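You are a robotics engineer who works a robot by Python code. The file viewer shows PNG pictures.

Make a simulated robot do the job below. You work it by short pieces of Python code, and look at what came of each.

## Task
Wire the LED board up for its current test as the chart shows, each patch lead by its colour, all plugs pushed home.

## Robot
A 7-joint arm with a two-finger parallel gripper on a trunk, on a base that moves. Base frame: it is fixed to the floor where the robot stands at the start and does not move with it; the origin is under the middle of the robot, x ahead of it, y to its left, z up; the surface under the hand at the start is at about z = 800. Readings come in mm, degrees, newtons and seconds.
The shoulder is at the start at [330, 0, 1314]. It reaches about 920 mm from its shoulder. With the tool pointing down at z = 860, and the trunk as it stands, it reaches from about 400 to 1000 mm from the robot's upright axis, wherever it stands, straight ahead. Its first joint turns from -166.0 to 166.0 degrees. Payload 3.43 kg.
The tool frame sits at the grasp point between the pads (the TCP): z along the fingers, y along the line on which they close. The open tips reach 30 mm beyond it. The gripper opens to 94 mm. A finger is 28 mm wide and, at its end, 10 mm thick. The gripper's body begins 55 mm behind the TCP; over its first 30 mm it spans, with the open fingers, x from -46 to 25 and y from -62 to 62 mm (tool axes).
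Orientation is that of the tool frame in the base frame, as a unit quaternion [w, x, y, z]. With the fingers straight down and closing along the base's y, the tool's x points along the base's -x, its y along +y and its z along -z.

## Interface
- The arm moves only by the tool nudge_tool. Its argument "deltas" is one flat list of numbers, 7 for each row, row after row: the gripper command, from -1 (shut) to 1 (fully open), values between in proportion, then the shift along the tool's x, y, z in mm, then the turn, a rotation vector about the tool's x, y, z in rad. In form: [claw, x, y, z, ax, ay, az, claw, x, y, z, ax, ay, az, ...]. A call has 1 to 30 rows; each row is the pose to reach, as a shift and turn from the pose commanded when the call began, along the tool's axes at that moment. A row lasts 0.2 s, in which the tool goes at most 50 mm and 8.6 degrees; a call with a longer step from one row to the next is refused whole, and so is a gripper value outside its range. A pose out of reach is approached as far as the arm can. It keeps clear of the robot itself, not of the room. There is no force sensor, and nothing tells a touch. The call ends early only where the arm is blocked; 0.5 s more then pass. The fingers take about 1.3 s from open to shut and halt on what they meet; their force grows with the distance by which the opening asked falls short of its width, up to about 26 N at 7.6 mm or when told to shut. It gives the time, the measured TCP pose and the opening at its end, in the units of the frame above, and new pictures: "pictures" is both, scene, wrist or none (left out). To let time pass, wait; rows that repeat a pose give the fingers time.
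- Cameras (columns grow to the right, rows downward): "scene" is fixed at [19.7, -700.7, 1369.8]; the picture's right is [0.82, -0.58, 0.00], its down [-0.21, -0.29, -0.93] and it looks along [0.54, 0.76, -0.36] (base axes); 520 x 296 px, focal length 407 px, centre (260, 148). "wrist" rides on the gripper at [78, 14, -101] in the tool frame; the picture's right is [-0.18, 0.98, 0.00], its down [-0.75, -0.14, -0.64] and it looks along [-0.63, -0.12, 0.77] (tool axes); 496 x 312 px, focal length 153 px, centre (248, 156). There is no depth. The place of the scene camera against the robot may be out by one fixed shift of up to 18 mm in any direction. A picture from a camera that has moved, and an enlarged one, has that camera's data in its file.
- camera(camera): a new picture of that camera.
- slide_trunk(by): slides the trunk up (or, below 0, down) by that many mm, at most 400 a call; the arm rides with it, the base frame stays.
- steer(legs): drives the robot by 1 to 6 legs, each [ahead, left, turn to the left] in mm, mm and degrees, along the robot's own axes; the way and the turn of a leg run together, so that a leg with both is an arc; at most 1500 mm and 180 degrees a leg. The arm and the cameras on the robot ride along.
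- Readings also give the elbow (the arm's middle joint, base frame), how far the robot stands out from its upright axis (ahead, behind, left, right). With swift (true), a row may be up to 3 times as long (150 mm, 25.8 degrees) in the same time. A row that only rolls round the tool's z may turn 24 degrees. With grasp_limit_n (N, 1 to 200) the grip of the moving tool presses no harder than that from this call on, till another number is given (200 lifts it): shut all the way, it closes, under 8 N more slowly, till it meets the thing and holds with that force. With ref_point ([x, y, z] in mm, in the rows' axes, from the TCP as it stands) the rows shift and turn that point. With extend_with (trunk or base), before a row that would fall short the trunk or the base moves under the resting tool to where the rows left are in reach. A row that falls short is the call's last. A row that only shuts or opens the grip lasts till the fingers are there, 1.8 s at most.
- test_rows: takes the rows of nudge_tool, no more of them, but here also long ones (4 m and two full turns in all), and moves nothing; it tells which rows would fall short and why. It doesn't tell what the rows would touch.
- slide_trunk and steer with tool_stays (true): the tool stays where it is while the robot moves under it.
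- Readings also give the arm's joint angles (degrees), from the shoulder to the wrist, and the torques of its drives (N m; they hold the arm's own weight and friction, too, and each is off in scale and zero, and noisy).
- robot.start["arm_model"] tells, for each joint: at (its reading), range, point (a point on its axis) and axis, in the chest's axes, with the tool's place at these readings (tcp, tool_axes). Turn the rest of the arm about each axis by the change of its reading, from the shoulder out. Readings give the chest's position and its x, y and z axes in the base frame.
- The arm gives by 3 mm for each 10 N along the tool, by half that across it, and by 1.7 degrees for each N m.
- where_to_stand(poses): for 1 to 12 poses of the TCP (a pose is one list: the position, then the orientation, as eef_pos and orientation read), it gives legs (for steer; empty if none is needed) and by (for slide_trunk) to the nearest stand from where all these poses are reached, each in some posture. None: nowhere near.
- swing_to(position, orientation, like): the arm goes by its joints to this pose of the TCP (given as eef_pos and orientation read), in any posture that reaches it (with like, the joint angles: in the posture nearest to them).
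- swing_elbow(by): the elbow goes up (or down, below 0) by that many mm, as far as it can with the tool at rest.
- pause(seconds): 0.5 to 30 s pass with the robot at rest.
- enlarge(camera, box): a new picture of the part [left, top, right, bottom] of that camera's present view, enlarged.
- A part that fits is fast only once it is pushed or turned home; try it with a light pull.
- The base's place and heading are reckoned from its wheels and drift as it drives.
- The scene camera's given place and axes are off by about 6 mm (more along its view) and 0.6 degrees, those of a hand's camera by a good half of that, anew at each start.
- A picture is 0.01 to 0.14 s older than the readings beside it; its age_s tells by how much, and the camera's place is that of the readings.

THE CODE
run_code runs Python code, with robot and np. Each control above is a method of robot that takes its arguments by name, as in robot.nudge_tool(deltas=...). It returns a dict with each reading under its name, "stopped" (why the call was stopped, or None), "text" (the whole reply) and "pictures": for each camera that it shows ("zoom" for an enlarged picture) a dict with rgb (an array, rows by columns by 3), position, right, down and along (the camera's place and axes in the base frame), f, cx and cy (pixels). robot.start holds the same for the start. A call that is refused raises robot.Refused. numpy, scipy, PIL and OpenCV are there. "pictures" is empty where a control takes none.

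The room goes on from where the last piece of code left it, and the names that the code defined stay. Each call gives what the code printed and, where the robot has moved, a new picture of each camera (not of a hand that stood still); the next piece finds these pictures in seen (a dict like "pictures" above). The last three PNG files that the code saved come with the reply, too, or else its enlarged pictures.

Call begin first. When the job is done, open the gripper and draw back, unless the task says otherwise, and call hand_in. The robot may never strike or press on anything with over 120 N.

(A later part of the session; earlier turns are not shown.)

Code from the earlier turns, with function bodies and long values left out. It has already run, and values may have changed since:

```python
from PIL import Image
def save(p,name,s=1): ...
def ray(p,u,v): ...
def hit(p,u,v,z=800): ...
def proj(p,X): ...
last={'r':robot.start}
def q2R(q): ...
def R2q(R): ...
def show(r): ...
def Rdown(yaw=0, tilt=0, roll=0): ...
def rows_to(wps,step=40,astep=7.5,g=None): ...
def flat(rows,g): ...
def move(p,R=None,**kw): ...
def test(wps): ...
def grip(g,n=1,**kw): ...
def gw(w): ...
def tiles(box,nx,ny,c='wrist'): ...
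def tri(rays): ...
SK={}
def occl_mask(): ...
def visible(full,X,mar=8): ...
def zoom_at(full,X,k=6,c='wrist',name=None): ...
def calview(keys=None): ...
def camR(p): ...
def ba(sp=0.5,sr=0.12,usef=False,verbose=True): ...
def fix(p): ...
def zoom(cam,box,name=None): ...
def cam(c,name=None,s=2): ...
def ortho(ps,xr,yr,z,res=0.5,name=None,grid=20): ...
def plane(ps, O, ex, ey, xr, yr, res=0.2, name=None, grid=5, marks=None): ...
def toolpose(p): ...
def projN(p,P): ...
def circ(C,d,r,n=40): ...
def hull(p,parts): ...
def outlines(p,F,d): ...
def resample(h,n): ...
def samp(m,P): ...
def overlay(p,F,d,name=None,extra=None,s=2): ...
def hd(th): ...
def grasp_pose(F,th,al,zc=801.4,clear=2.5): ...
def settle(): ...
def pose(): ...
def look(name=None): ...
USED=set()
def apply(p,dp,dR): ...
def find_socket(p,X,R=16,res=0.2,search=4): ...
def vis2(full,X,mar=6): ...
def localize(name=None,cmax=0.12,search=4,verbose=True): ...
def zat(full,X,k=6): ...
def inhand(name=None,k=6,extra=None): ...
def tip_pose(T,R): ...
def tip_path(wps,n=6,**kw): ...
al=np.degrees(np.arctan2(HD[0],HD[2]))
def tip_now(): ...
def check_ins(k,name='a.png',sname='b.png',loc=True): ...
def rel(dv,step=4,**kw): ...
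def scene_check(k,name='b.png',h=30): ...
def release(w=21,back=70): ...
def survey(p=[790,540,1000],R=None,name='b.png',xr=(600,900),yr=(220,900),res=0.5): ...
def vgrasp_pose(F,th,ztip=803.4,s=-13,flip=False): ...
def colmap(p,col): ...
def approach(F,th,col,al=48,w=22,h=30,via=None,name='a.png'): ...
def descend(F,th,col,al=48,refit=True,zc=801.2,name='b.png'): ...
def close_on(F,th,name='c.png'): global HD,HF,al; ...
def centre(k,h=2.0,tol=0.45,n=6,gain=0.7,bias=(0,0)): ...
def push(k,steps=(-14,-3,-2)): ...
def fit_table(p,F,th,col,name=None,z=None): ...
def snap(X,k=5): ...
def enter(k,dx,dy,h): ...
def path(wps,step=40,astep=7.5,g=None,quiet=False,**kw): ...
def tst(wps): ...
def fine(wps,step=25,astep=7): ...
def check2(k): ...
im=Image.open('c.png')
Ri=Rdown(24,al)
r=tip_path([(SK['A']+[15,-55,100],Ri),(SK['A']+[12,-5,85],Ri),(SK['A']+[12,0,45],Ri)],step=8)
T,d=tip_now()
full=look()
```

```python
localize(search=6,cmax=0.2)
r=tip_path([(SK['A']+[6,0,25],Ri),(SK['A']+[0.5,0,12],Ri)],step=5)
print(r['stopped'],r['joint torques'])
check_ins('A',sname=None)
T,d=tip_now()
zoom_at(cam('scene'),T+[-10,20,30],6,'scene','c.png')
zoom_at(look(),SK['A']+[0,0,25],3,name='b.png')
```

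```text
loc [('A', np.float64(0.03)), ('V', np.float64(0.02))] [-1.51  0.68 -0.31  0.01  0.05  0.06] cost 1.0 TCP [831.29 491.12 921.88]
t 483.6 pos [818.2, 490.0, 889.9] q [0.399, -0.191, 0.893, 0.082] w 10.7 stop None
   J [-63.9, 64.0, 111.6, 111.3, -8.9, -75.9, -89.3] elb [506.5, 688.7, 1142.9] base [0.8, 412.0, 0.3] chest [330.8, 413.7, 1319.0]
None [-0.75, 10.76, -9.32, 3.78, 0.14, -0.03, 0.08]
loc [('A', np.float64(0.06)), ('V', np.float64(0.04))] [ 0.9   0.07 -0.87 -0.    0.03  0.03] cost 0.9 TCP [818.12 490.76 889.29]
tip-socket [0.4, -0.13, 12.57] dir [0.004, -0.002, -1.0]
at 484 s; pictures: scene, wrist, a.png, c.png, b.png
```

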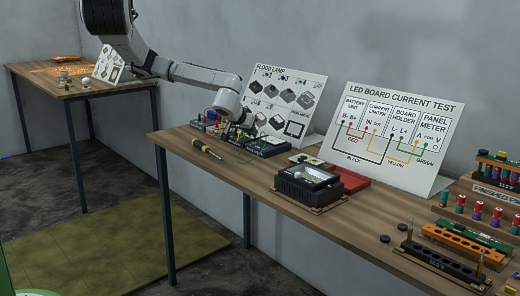

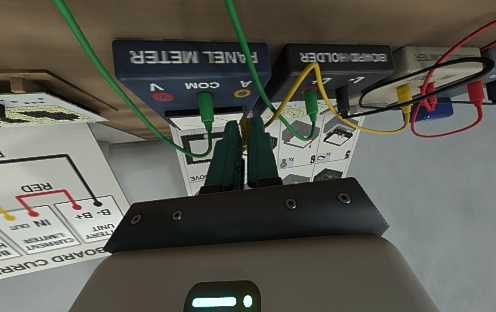

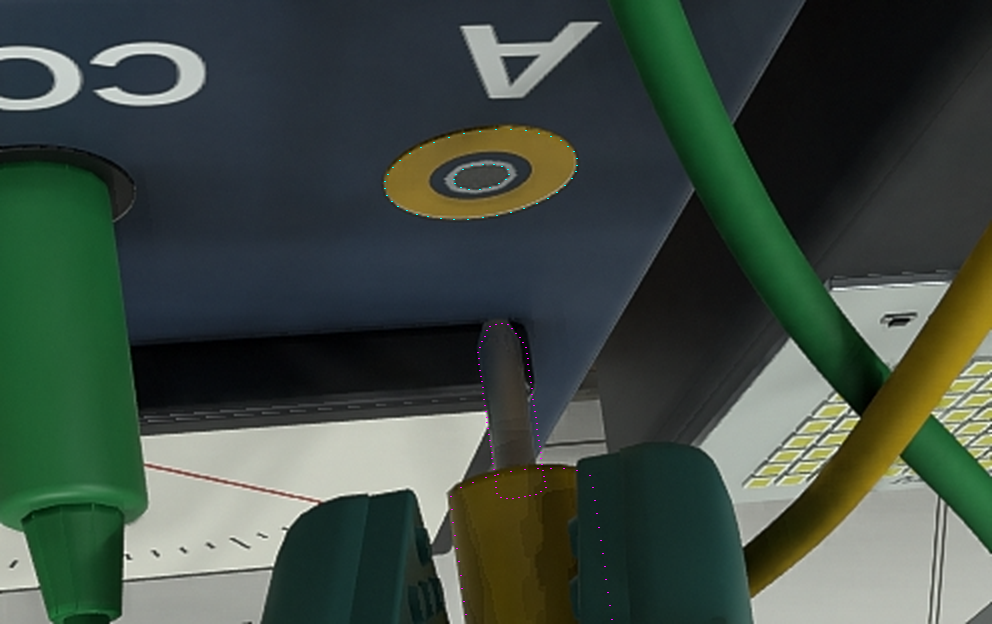

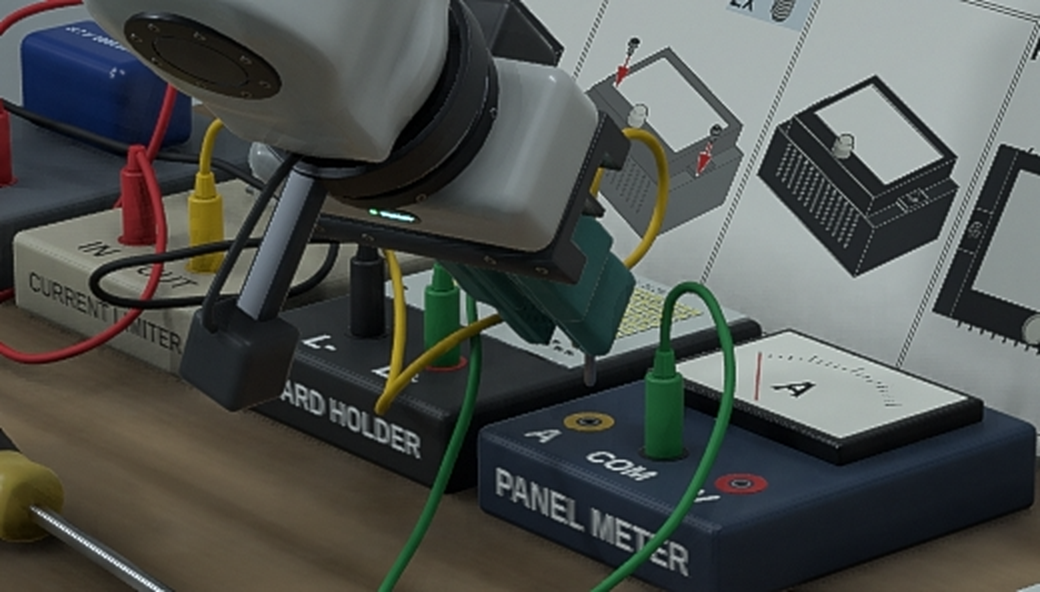

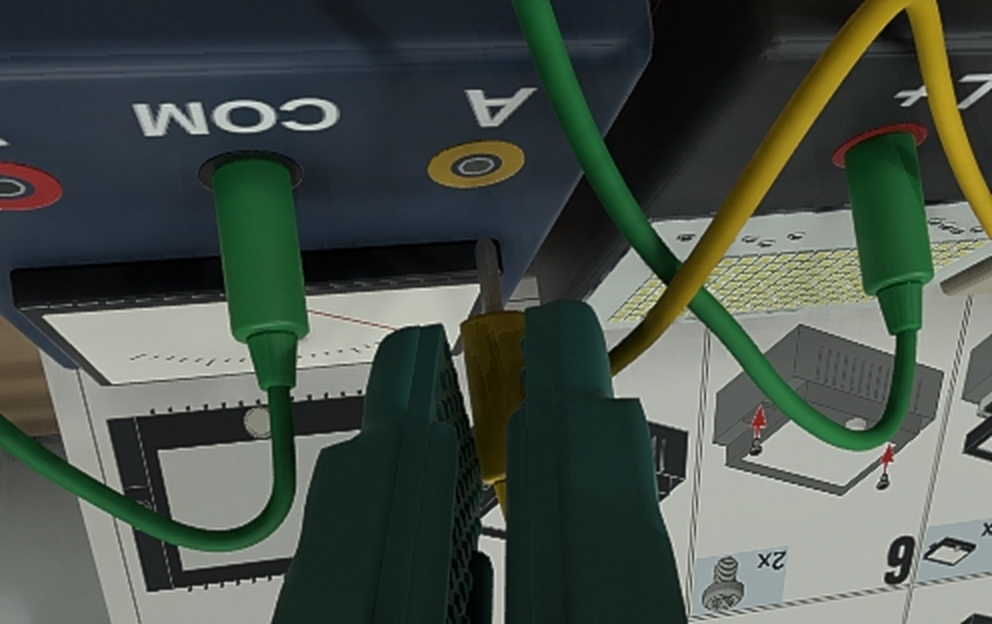

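```python
localize(search=6,cmax=0.2)
centre('A',n=4,gain=0.85,bias=(0.4,0))
check_ins('A',sname=None); scene_check('A')
```

```text
loc [('A', np.float64(0.06)), ('V', np.float64(0.04))] [ 0.89  0.07 -0.87 -0.    0.03  0.03] cost 0.9 TCP [818.11 490.75 889.29]
  err [1.27, -0.11, 2.42]
  err [0.55, 0.33, 1.68]
loc [('A', np.float64(0.17)), ('V', np.float64(0.06))] [ 0.79  0.52  0.9  -0.05 -0.05  0.07] cost 1.3 TCP [818.29 491.32 878.45]
tip-socket [0.54, 0.33, 1.69] dir [0.003, -0.003, -1.0]
scene mm per px (10x): 0.064
at 485 s; pictures: scene, wrist, a.png, b.png
```

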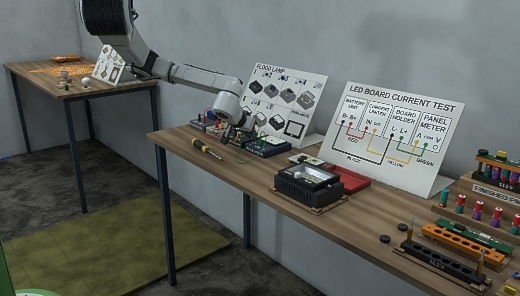

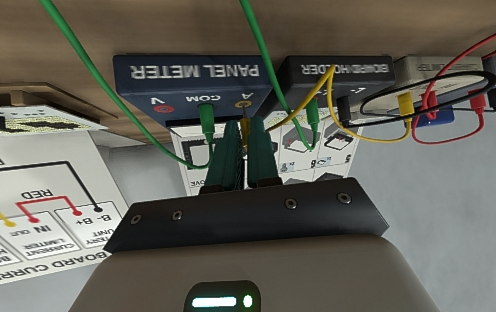

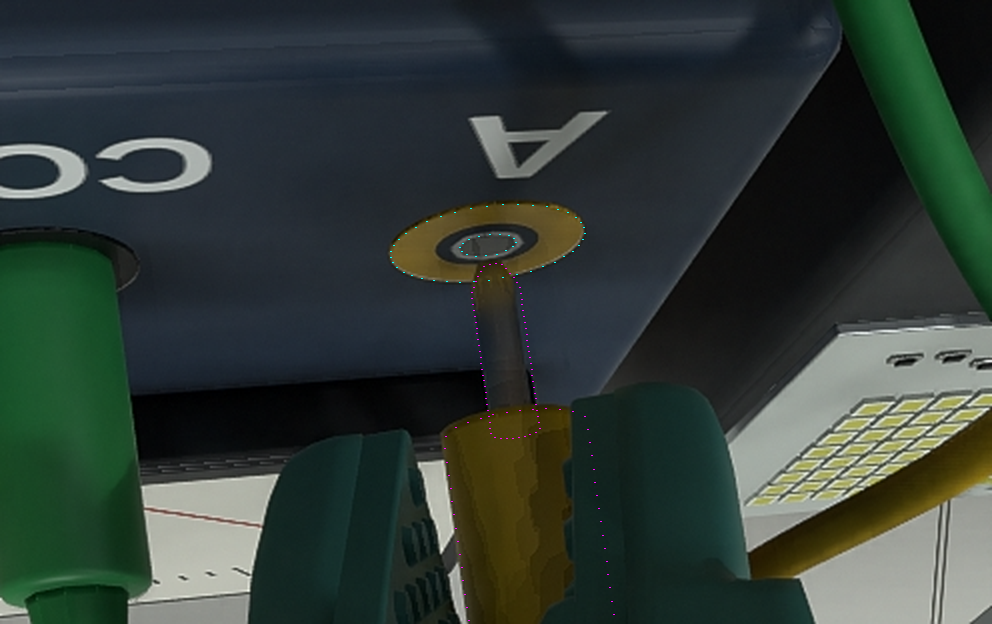

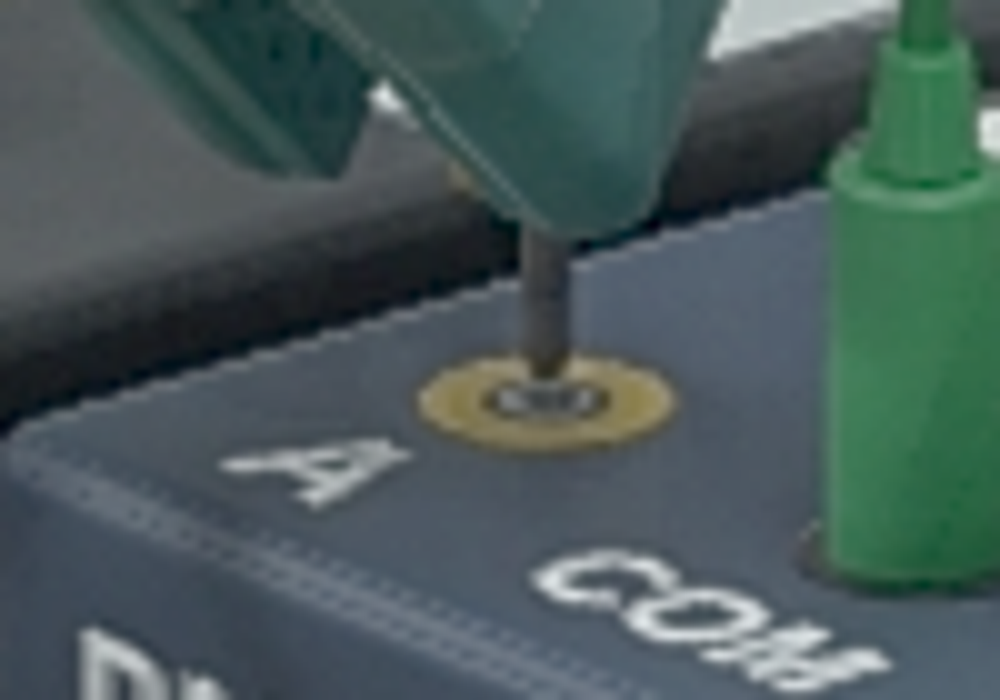

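```python
enter('A',-0.1,-0.1,1.7)
```

```text
[-0.62, 9.48, -7.71, 3.56, -0.26, -0.39, 0.16] None
loc [('V', np.float64(0.07))] [-0.35  1.07 -1.43  0.02  0.04  0.05] cost 1.0 TCP [818.18 491.29 872.18]
tip-socket [0.62, 0.33, -4.47] dir [0.007, -0.002, -1.0]
scene mm per px (10x): 0.064
at 487 s; pictures: scene, wrist, a.png, b.png
```

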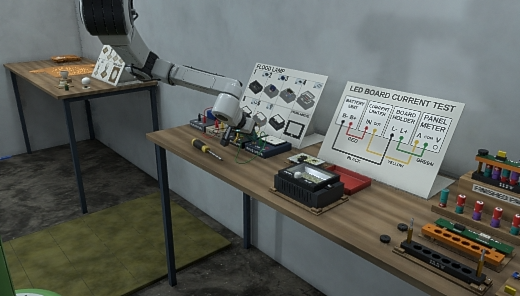

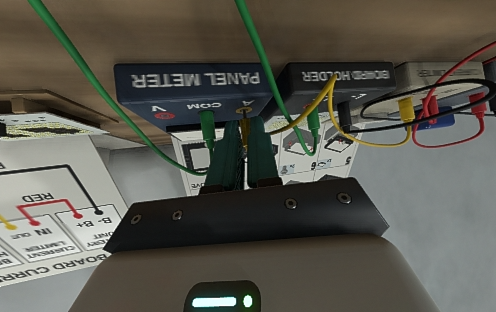

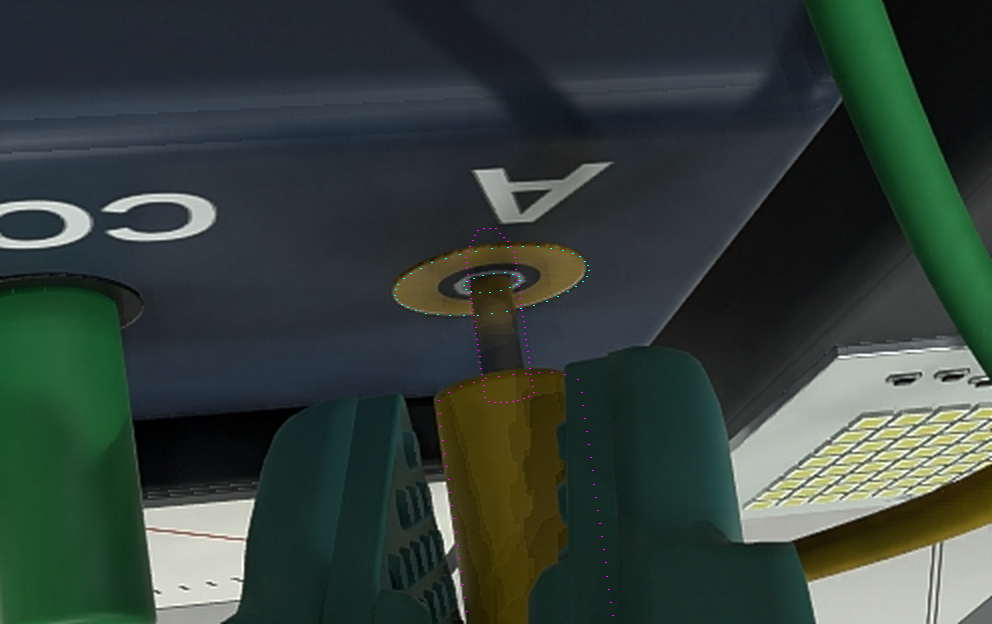

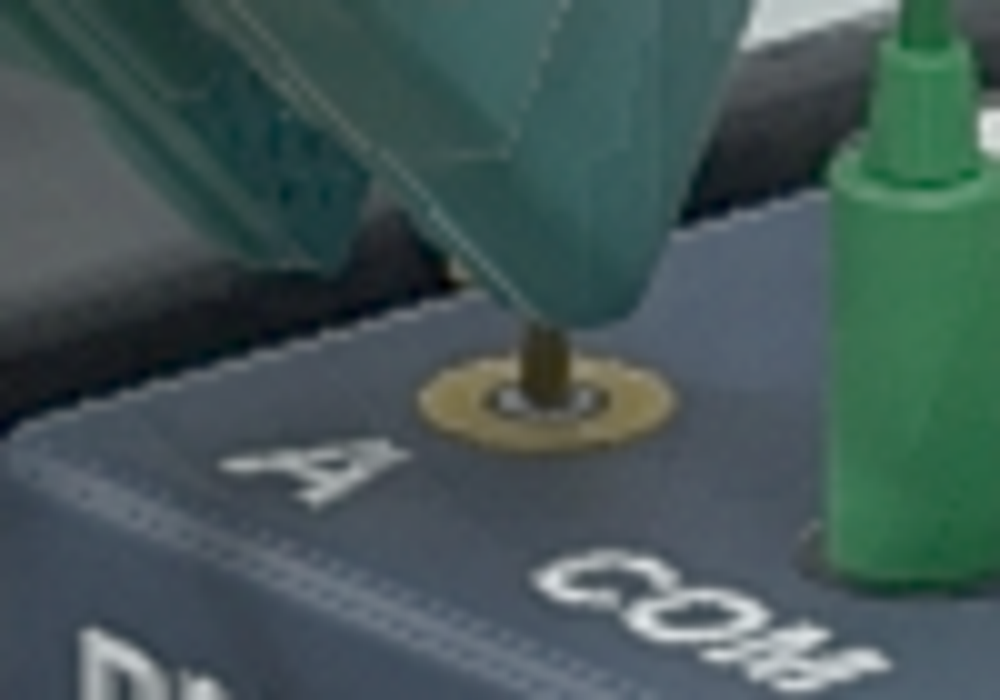

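```python
push('A',(-13,-3))
check_ins('A',sname=None); scene_check('A')
```

```text
push -13 tip [0.52, 0.54, -13.67] [-1.19, 7.6, -3.39, 1.56, -1.04, -0.4, 0.09] None
push -3 tip [1.18, 0.59, -14.43] [-1.54, 6.68, -1.16, 1.16, -1.73, -0.3, 0.15] None
loc [('V', np.float64(0.13))] [ 0.86  0.25 -0.41 -0.01 -0.01 -0.02] cost 0.1 TCP [817.92 491.05 861.6 ]
tip-socket [1.21, 0.55, -14.44] dir [0.025, 0.009, -1.0]
scene mm per px (10x): 0.064
at 489 s; pictures: scene, wrist, a.png, b.png
```

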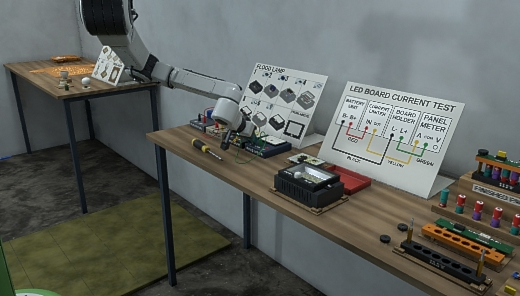

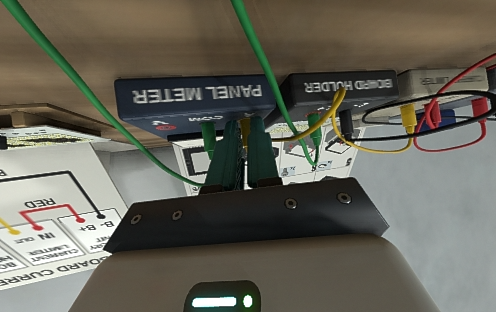

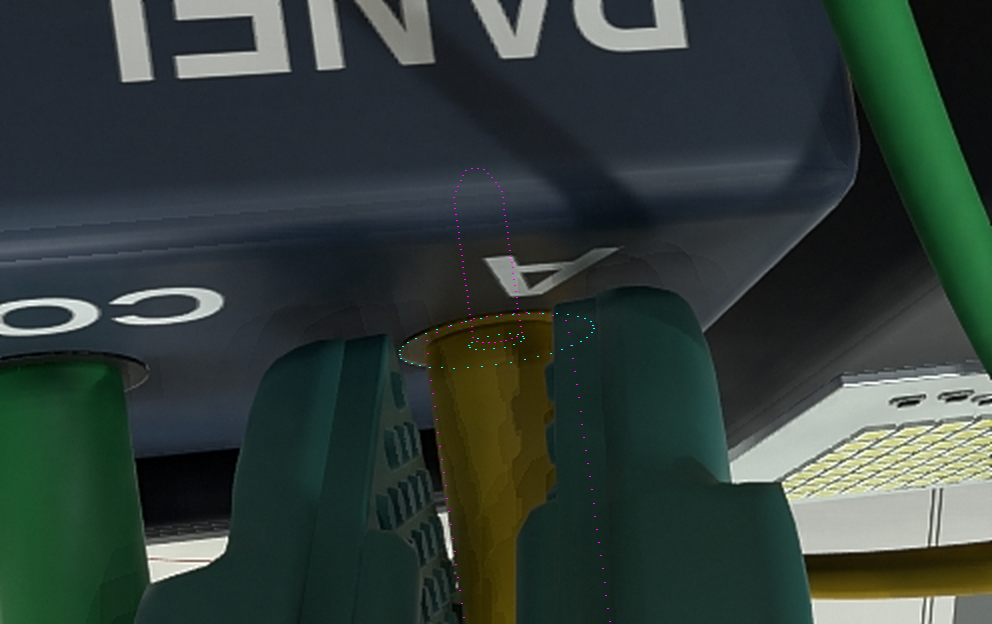

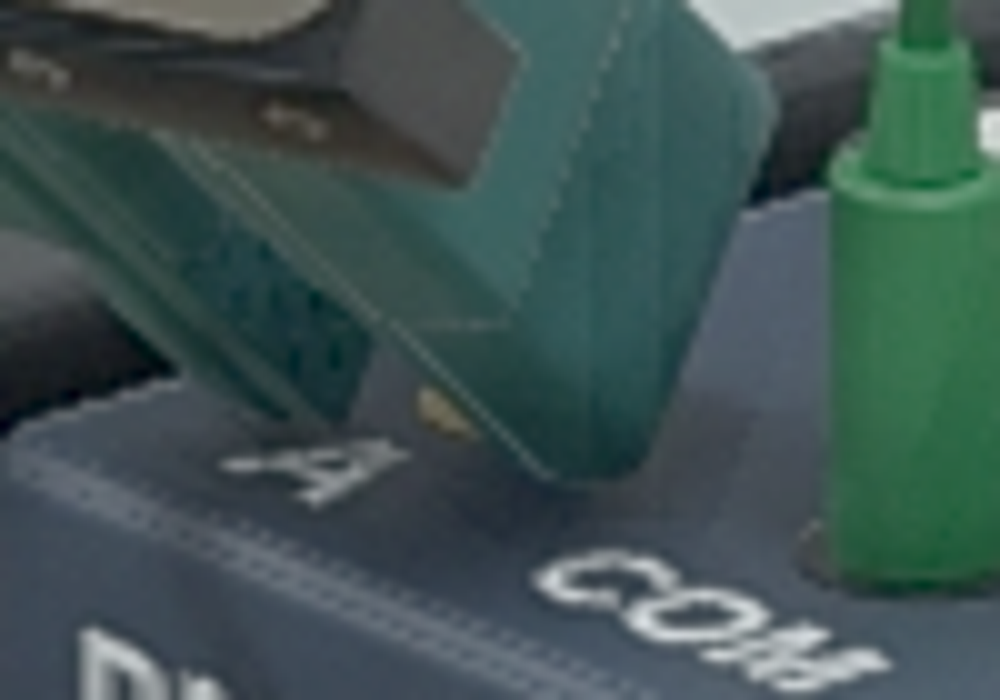

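```python
r=rel([0,0,6.0],step=2); print(r['joint torques']); localize(search=6,cmax=0.22,verbose=False); print(tip_now()[0]-SK['A'])
release(); USED.add('A')
full=look()
zoom_at(full,SK['A']+[0,0,15],4,name='a.png')
zoom_at(cam('scene'),SK['A']+[-10,20,30],6,'scene','c.png')
```

```text
[-0.56, 10.39, -6.85, 2.79, -0.54, -0.8, 0.22]
[  0.3   0.3 -14.5]
width 21.0 None
at 492 s; pictures: scene, wrist, a.png, c.png
```

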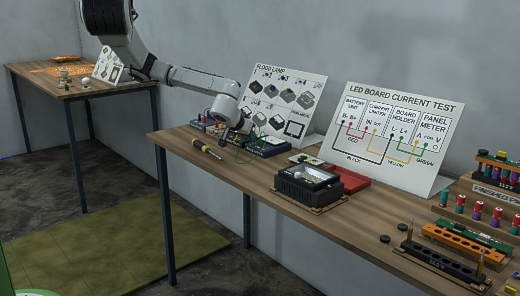

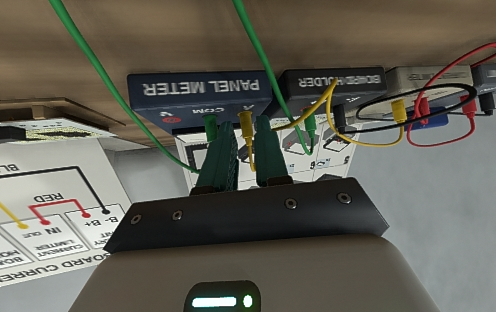

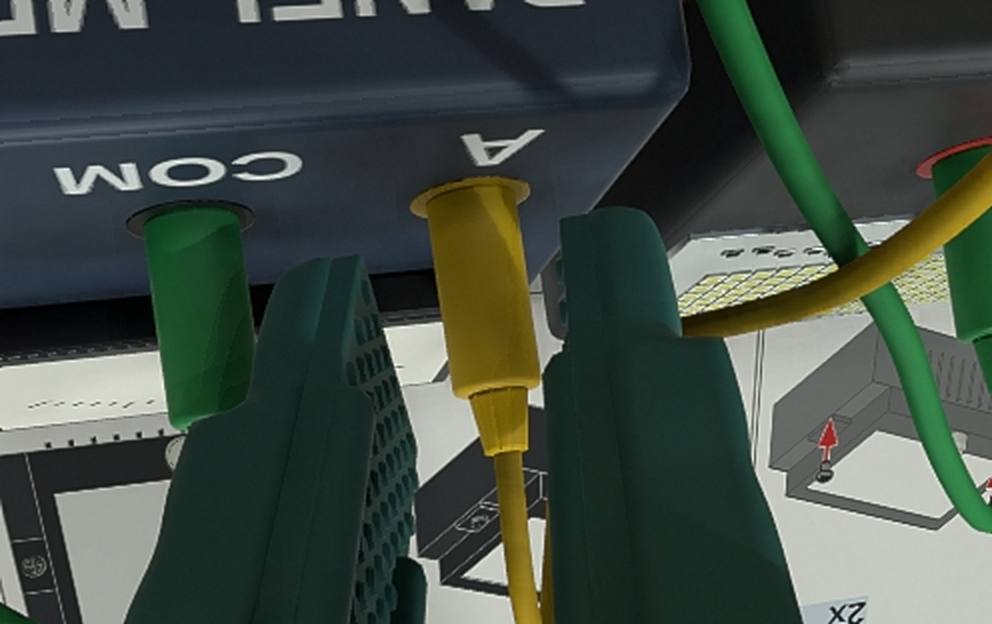

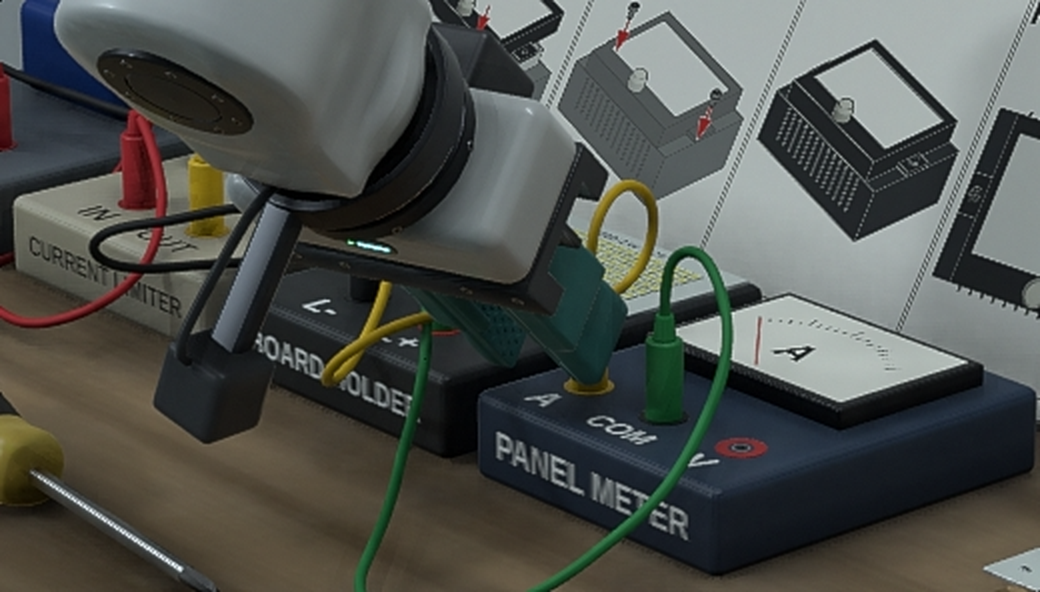

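```python
p0,R0=pose(); r=move(p0-R0[:,2]*50+[0,0,40],None,step=12); 
p0,R0=pose(); r=move(p0+[-60,0,90],Rdown(6,al),step=20)
s=cam('scene')
zoom_at(s,(SK['A']+SK['L-'])/2+[0,-10,15],6,'scene','a.png')
zoom_at(s,(SK['OUT']+SK['B-'])/2+[0,0,15],6,'scene','b.png')
zoom_at(s,SK['L-']+[0,0,15],3,'scene','c.png')
```

```text
t 493.9 pos [772.5, 472.4, 946.3] q [0.399, -0.189, 0.893, 0.086] w 21.0 stop None
   J [-66.1, 67.1, 110.5, 125.2, -11.4, -87.0, -90.0] elb [499.9, 705.7, 1160.3] base [0.8, 412.0, 0.3] chest [331.4, 413.5, 1318.2]
t 495.6 pos [712.6, 470.5, 1034.3] q [0.404, -0.049, 0.913, 0.022] w 21.0 stop None
   J [-76.5, 81.3, 107.4, 143.3, -23.6, -76.6, -82.0] elb [452.0, 760.9, 1249.2] base [0.9, 412.0, 0.3] chest [330.5, 413.5, 1316.9]
at 496 s; pictures: scene, wrist, a.png, b.png, c.png
```

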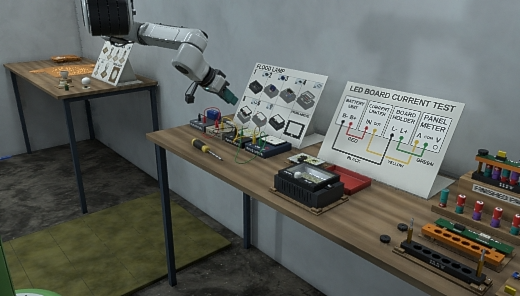

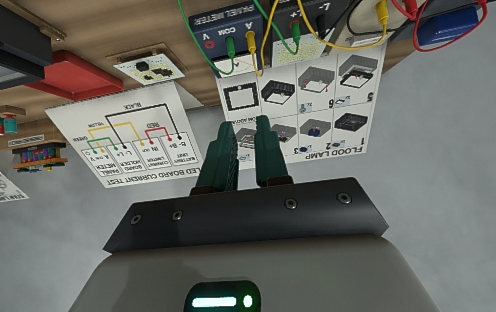

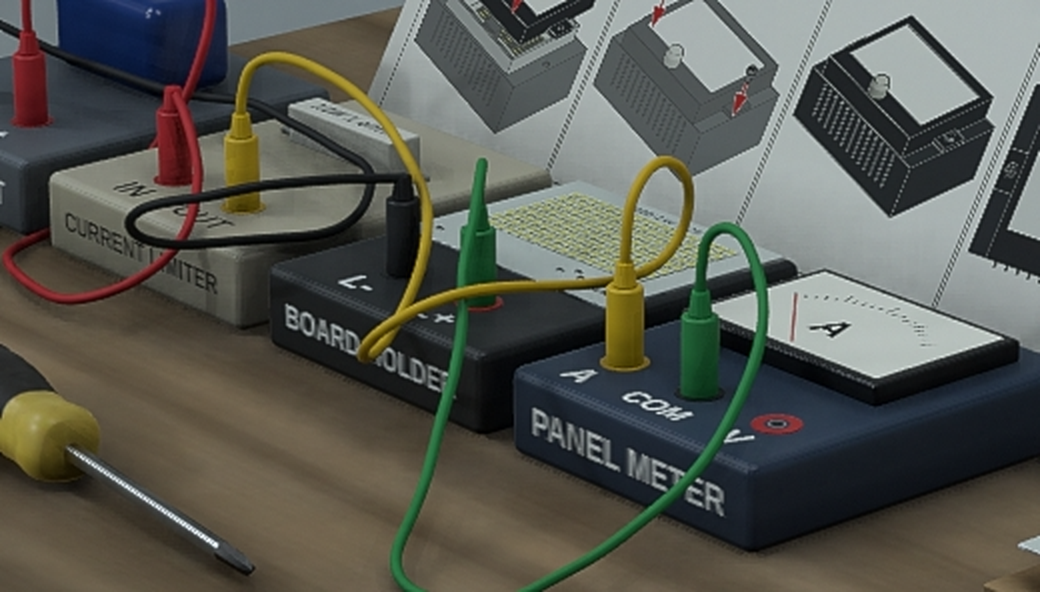

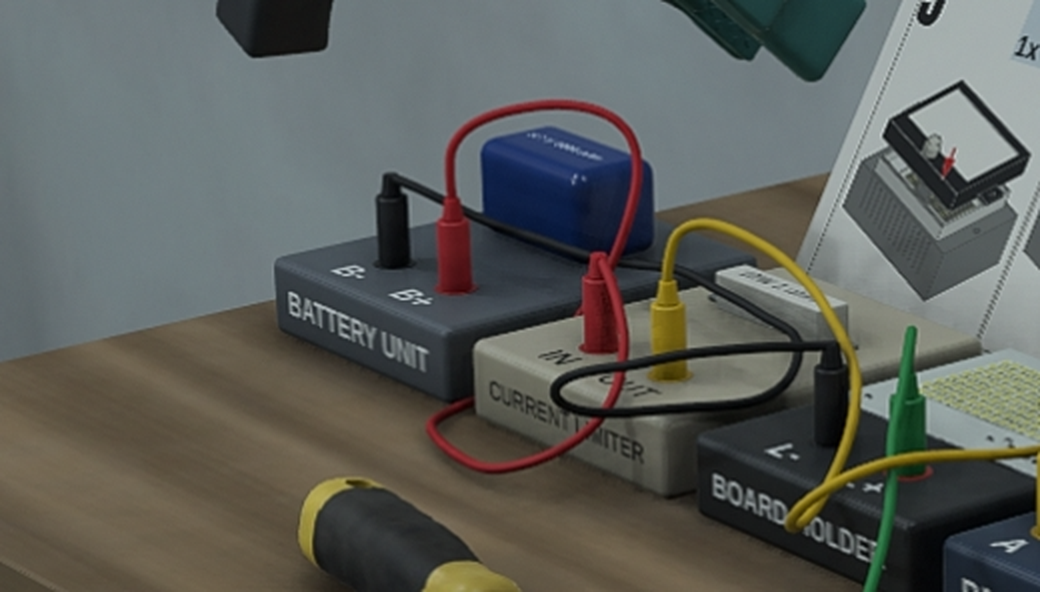

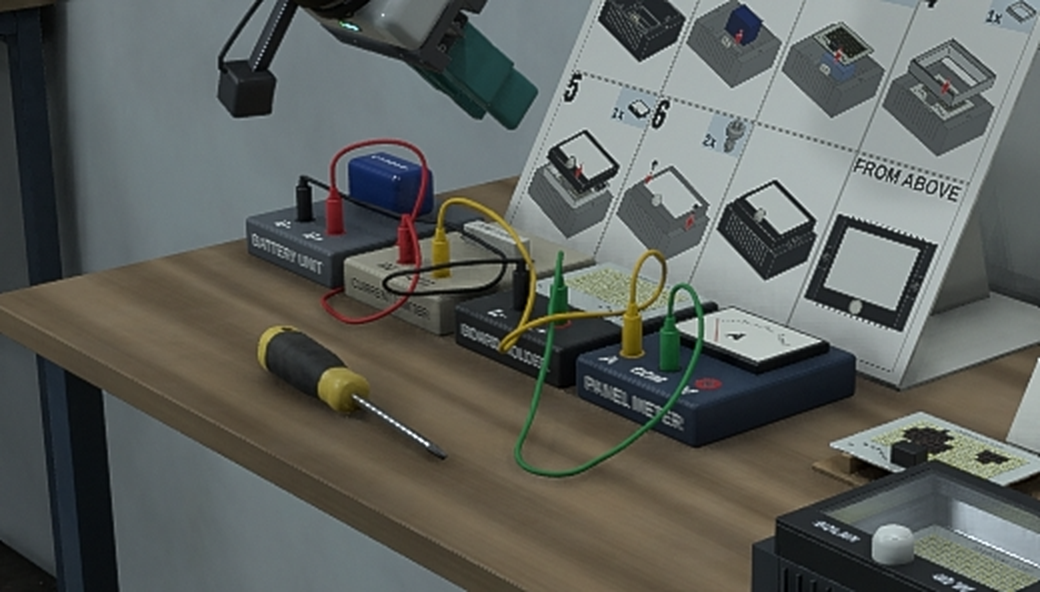

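```python
import PIL.ImageOps
s=cam('scene'); zoom('scene',[315,78,467,165],'c.png')
crops=[]
Rv=Rdown(6,al)
for pair in (('COM','A'),('L+','L-'),('OUT','IN'),('B+','B-')):
    c=(SK[pair[0]]+SK[pair[1]])/2
    r=move([c[0]-25,c[1]-16,975],Rv,step=25,quiet=True)
    print(pair,r['stopped'],np.round(r['eef_pos'],1))
    if r['stopped']: break
    full=look()
    z=zoom_at(full,c+[0,0,15],6)
    crops.append(Image.fromarray(np.asarray(z['rgb']).astype('uint8')).rotate(180).resize((744,468),Image.BICUBIC))
W=Image.new('RGB',(1488,936))
for i,c in enumerate(crops): W.paste(c,((i%2)*744,(i//2)*468))
W.save('a.png')
```

```text
('COM', 'A') None [819.8 468.6 977. ]
('L+', 'L-') None [807.6 579.8 975.9]
('OUT', 'IN') None [796.7 707.1 975.6]
('B+', 'B-') None [781.2 838.5 976. ]
at 503 s; pictures: scene, wrist, c.png, a.png
```

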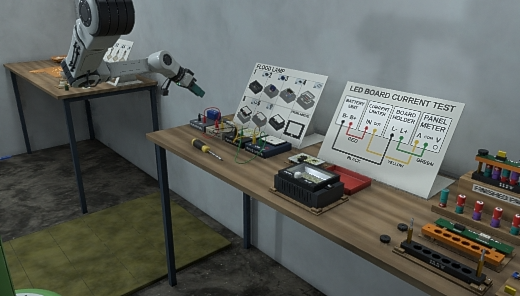

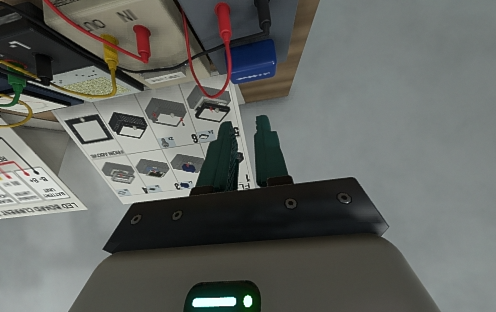

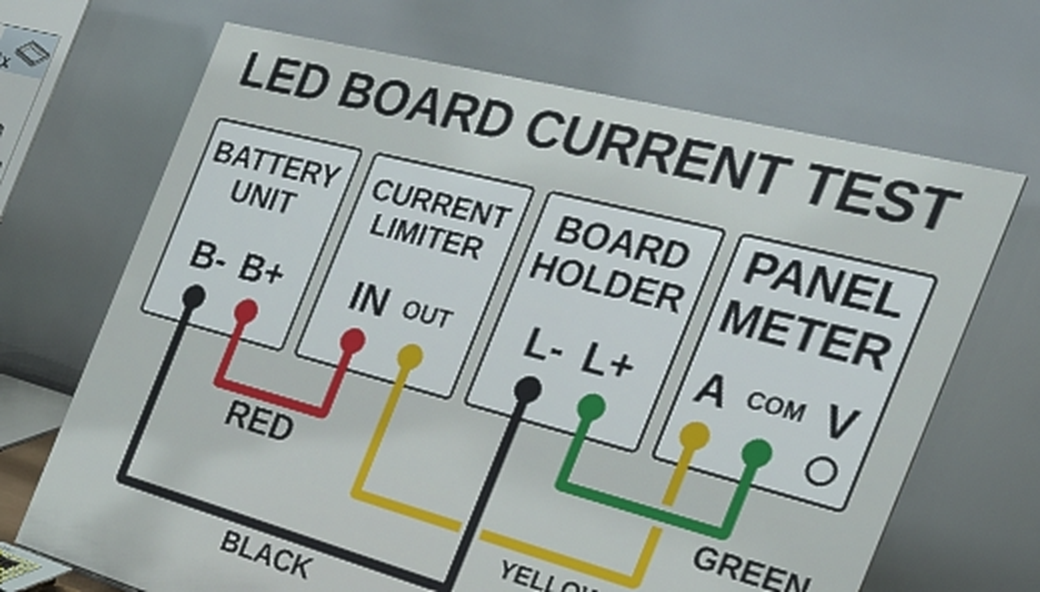

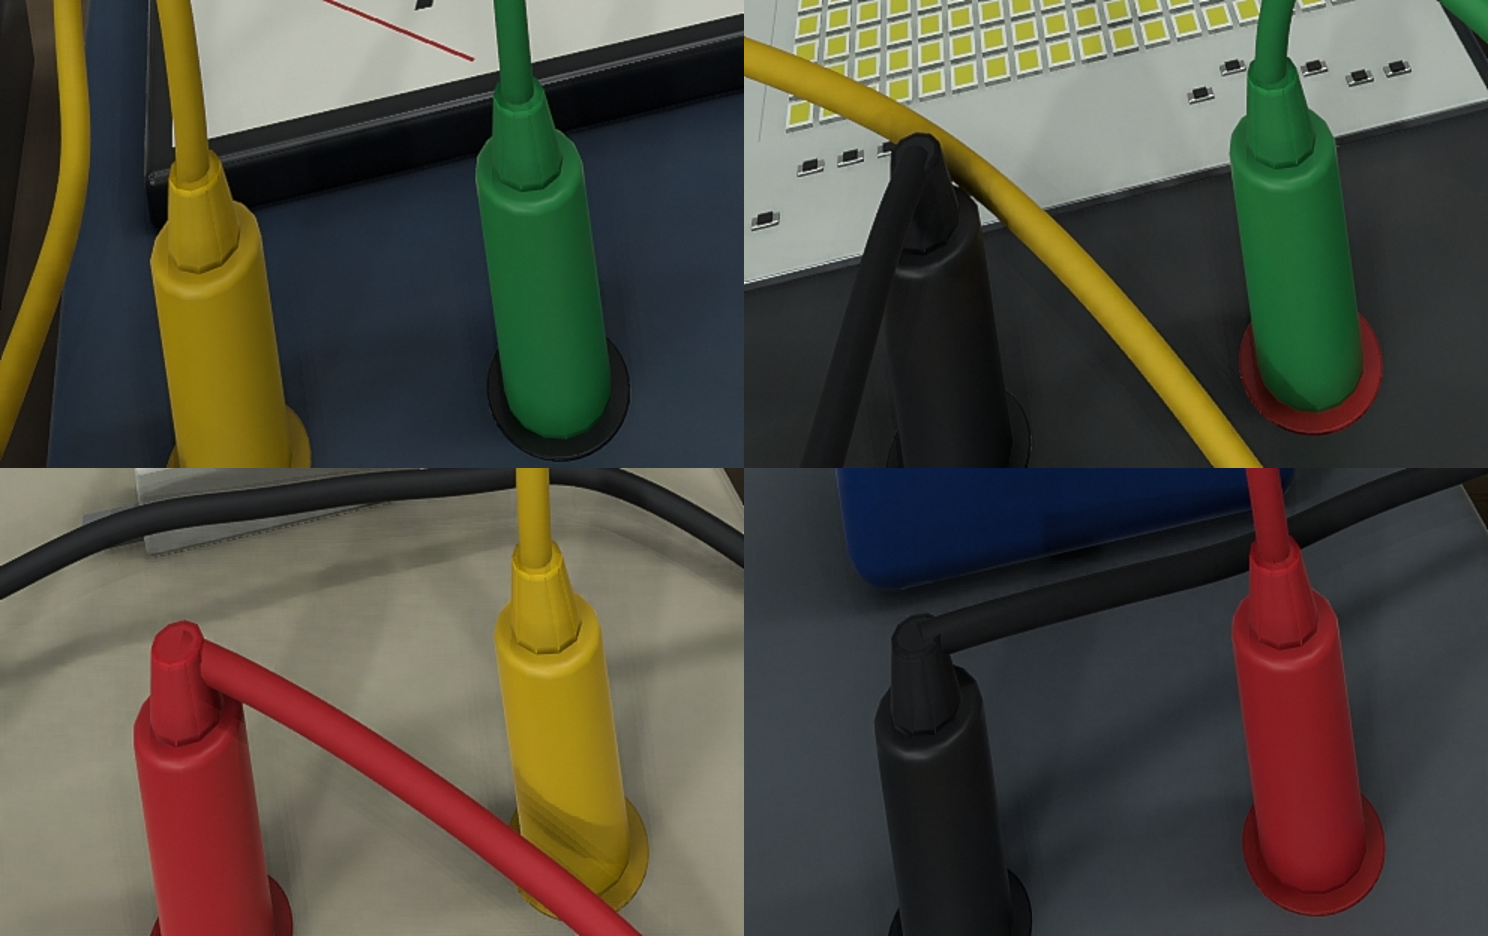

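```python
crops=[]
p0,R0=pose(); r=move([690,p0[1],985],Rv,step=25,quiet=True); print(r['stopped'])
for pair in (('B+','B-'),('OUT','IN'),('L+','L-'),('COM','A')):
    c=(SK[pair[0]]+SK[pair[1]])/2
    r=move([700,c[1]-30,945],Rv,step=25,quiet=True)
    print(pair,r['stopped'],np.round(r['eef_pos'],1))
    if r['stopped']: break
    full=look()
    z=zoom_at(full,c+[0,0,12],6)
    im=np.asarray(z['rgb']).astype(float); im=255*(im/255)**0.7
    u,v=proj(z,c+[0,0,15]); 
    I=Image.fromarray(im.astype('uint8'))
    I=I.crop((int(u)-124,int(v)-78,int(u)+124,int(v)+78)) if I.size[0]==496 else I.crop((int(u)-248,int(v)-156,int(u)+248,int(v)+156))
    crops.append(I.rotate(180).resize((744,468),Image.BICUBIC))
W=Image.new('RGB',(1488,936))
for i,c in enumerate(crops): W.paste(c,((i%2)*744,(i//2)*468))
W.save('a.png')
```

```text
None
('B+', 'B-') None [700.4 823.9 945.1]
('OUT', 'IN') None [699.3 695.  947.3]
('L+', 'L-') None [701.  564.1 945.9]
('COM', 'A') None [701.8 453.5 945.3]
at 511 s; pictures: scene, wrist, a.png
```

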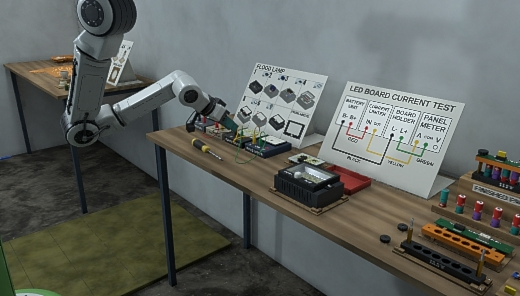

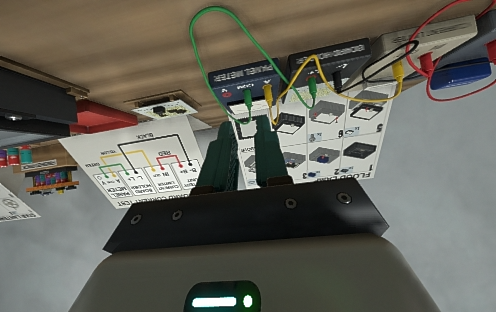

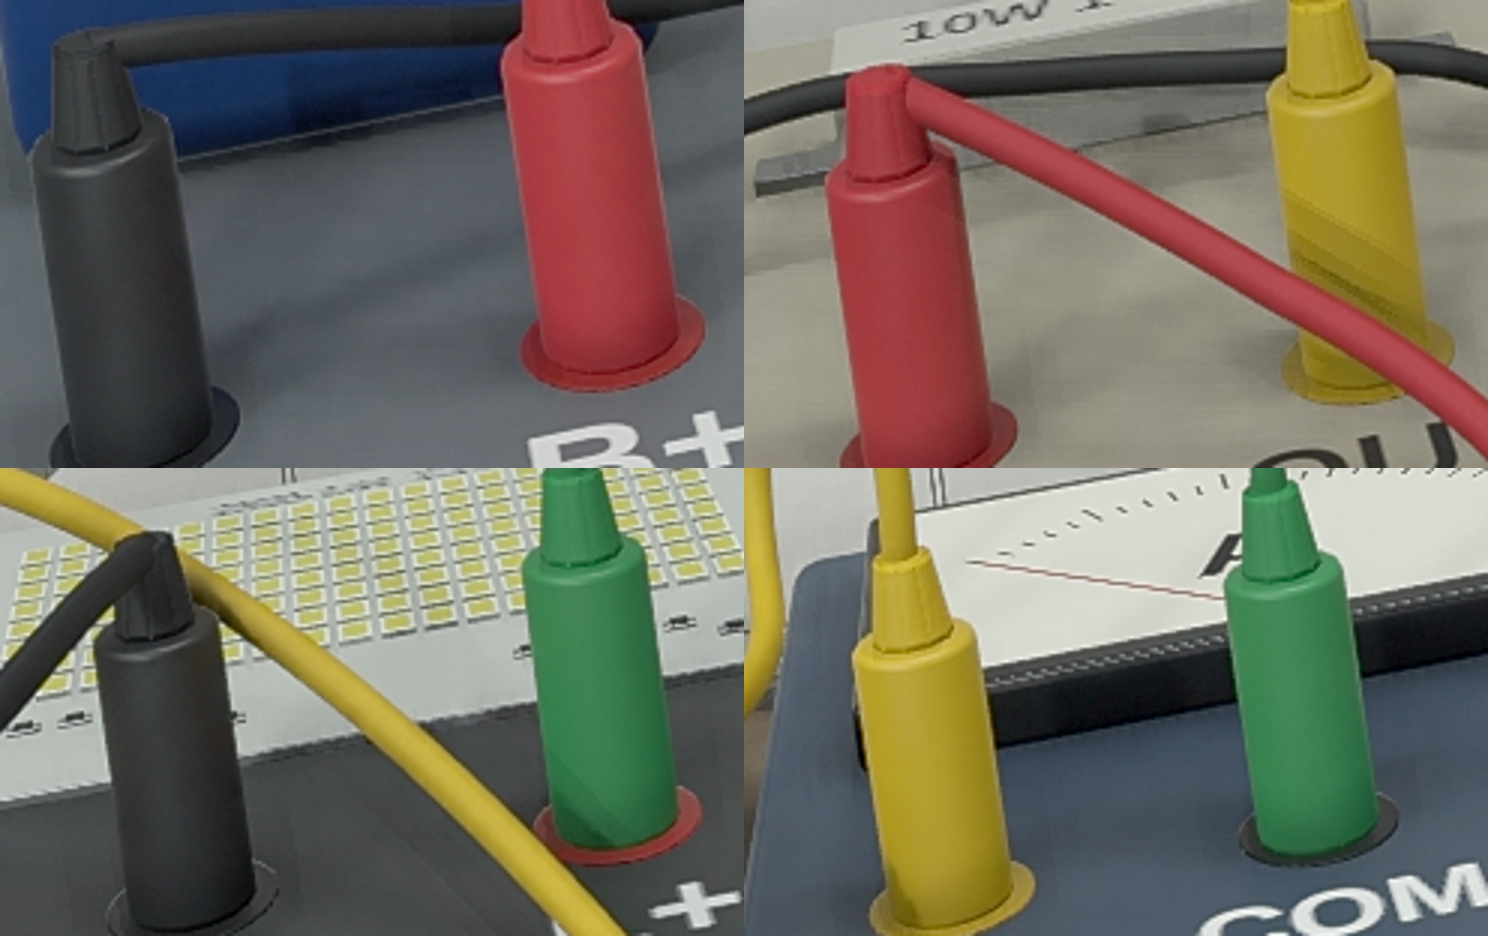

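```python
print(last['r']['elbow'] if 'elbow' in last['r'] else [k_ for k_ in last['r']])
r=move([700,780,950],Rv,step=25); 
full=look(); crops=[]
for k_ in ('B-','IN'):
    z=zoom_at(full,SK[k_]+[0,0,12],6)
    im=np.asarray(z['rgb']).astype(float); im=255*(im/255)**0.6
    u,v=proj(z,SK[k_]+[0,0,15]); I=Image.fromarray(im.astype('uint8')); s_=I.size[0]/496
    crops.append(I.crop((int(u-80*s_),int(v-100*s_),int(u+80*s_),int(v+100*s_))).rotate(180).resize((640,800),Image.BICUBIC))
W=Image.new('RGB',(1280,800))
for i,c in enumerate(crops): W.paste(c,(i*640,0))
W.save('a.png')
r=move([690,720,1060],Rdown(6,30),step=25)
grip(1,3)
```

```text
[255.2, 567.3, 987.4]
t 514.0 pos [699.4, 781.6, 949.9] q [0.406, -0.045, 0.913, 0.023] w 21.0 stop None
   J [-117.9, 53.8, 96.0, 97.7, -66.5, -43.2, 18.1] elb [222.6, 693.9, 1096.8] base [0.8, 412.0, 0.3] chest [331.2, 413.5, 1318.8]
t 515.6 pos [690.6, 719.2, 1061.0] q [0.257, -0.054, 0.965, 0.012] w 21.0 stop None
   J [-106.7, 69.5, 85.8, 113.0, -67.5, -72.1, -10.2] elb [265.0, 756.5, 1192.6] base [0.8, 412.0, 0.3] chest [331.5, 413.1, 1317.1]
width 94.3 None
at 518 s; pictures: scene, wrist, a.png
```

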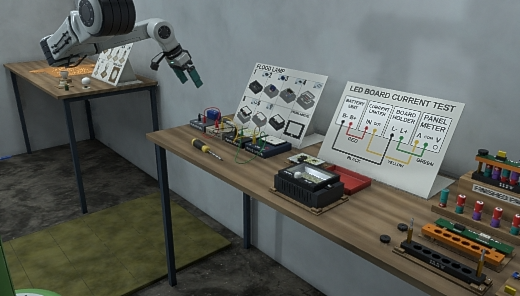

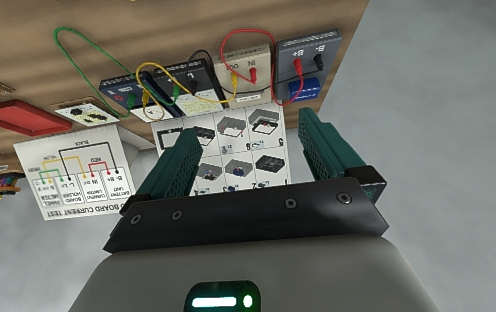

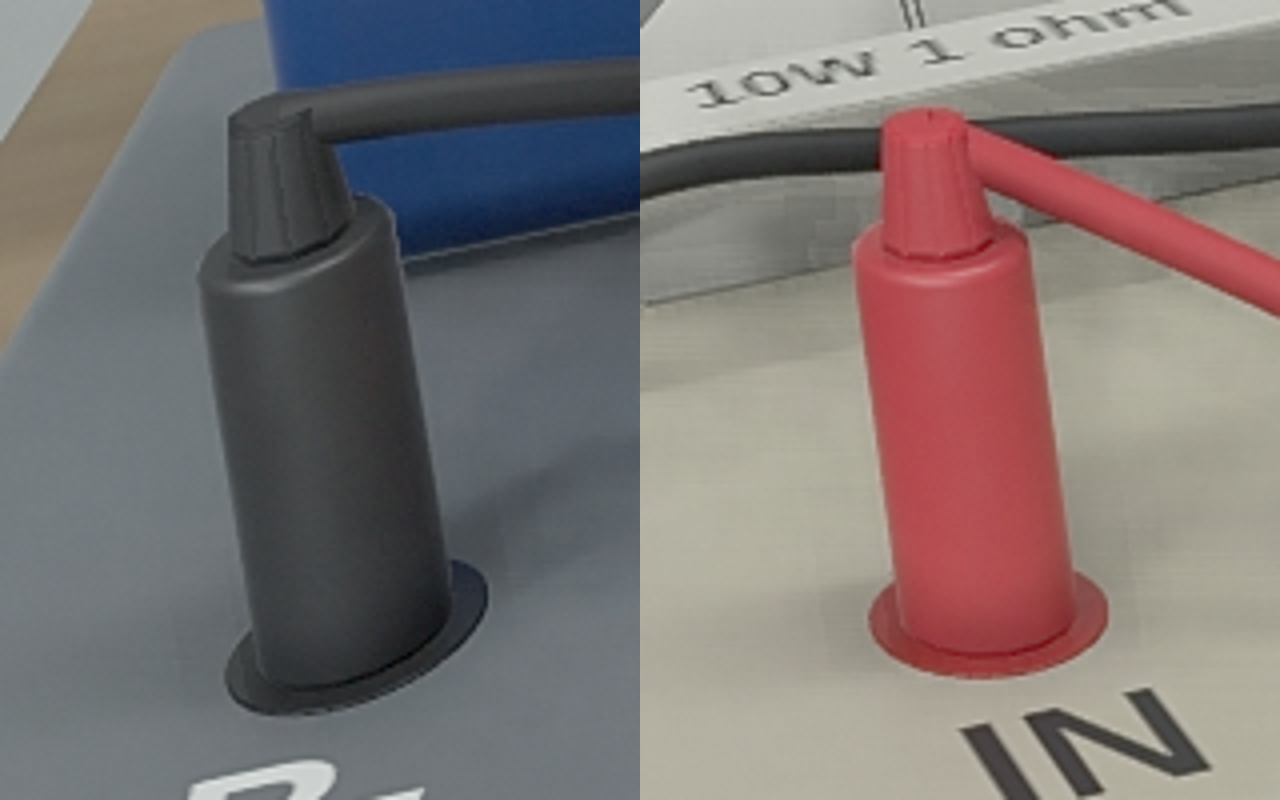

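```python
robot.pause(seconds=4)
s=cam('scene')
a=np.asarray(robot.start['pictures']['scene']['rgb']).astype('uint8'); b=np.asarray(s['rgb']).astype('uint8')
W=Image.new('RGB',(1140,1260))
W.paste(Image.fromarray(a).crop((140,86,520,296)).resize((1140,630),Image.BICUBIC),(0,0))
W.paste(Image.fromarray(b).crop((140,86,520,296)).resize((1140,630),Image.BICUBIC),(0,630))
W.save('a.png')
zoom_at(s,SK['L-']+[0,0,15],4,'scene','c.png')
```

```text
at 522 s; pictures: scene, wrist, a.png, c.png
```

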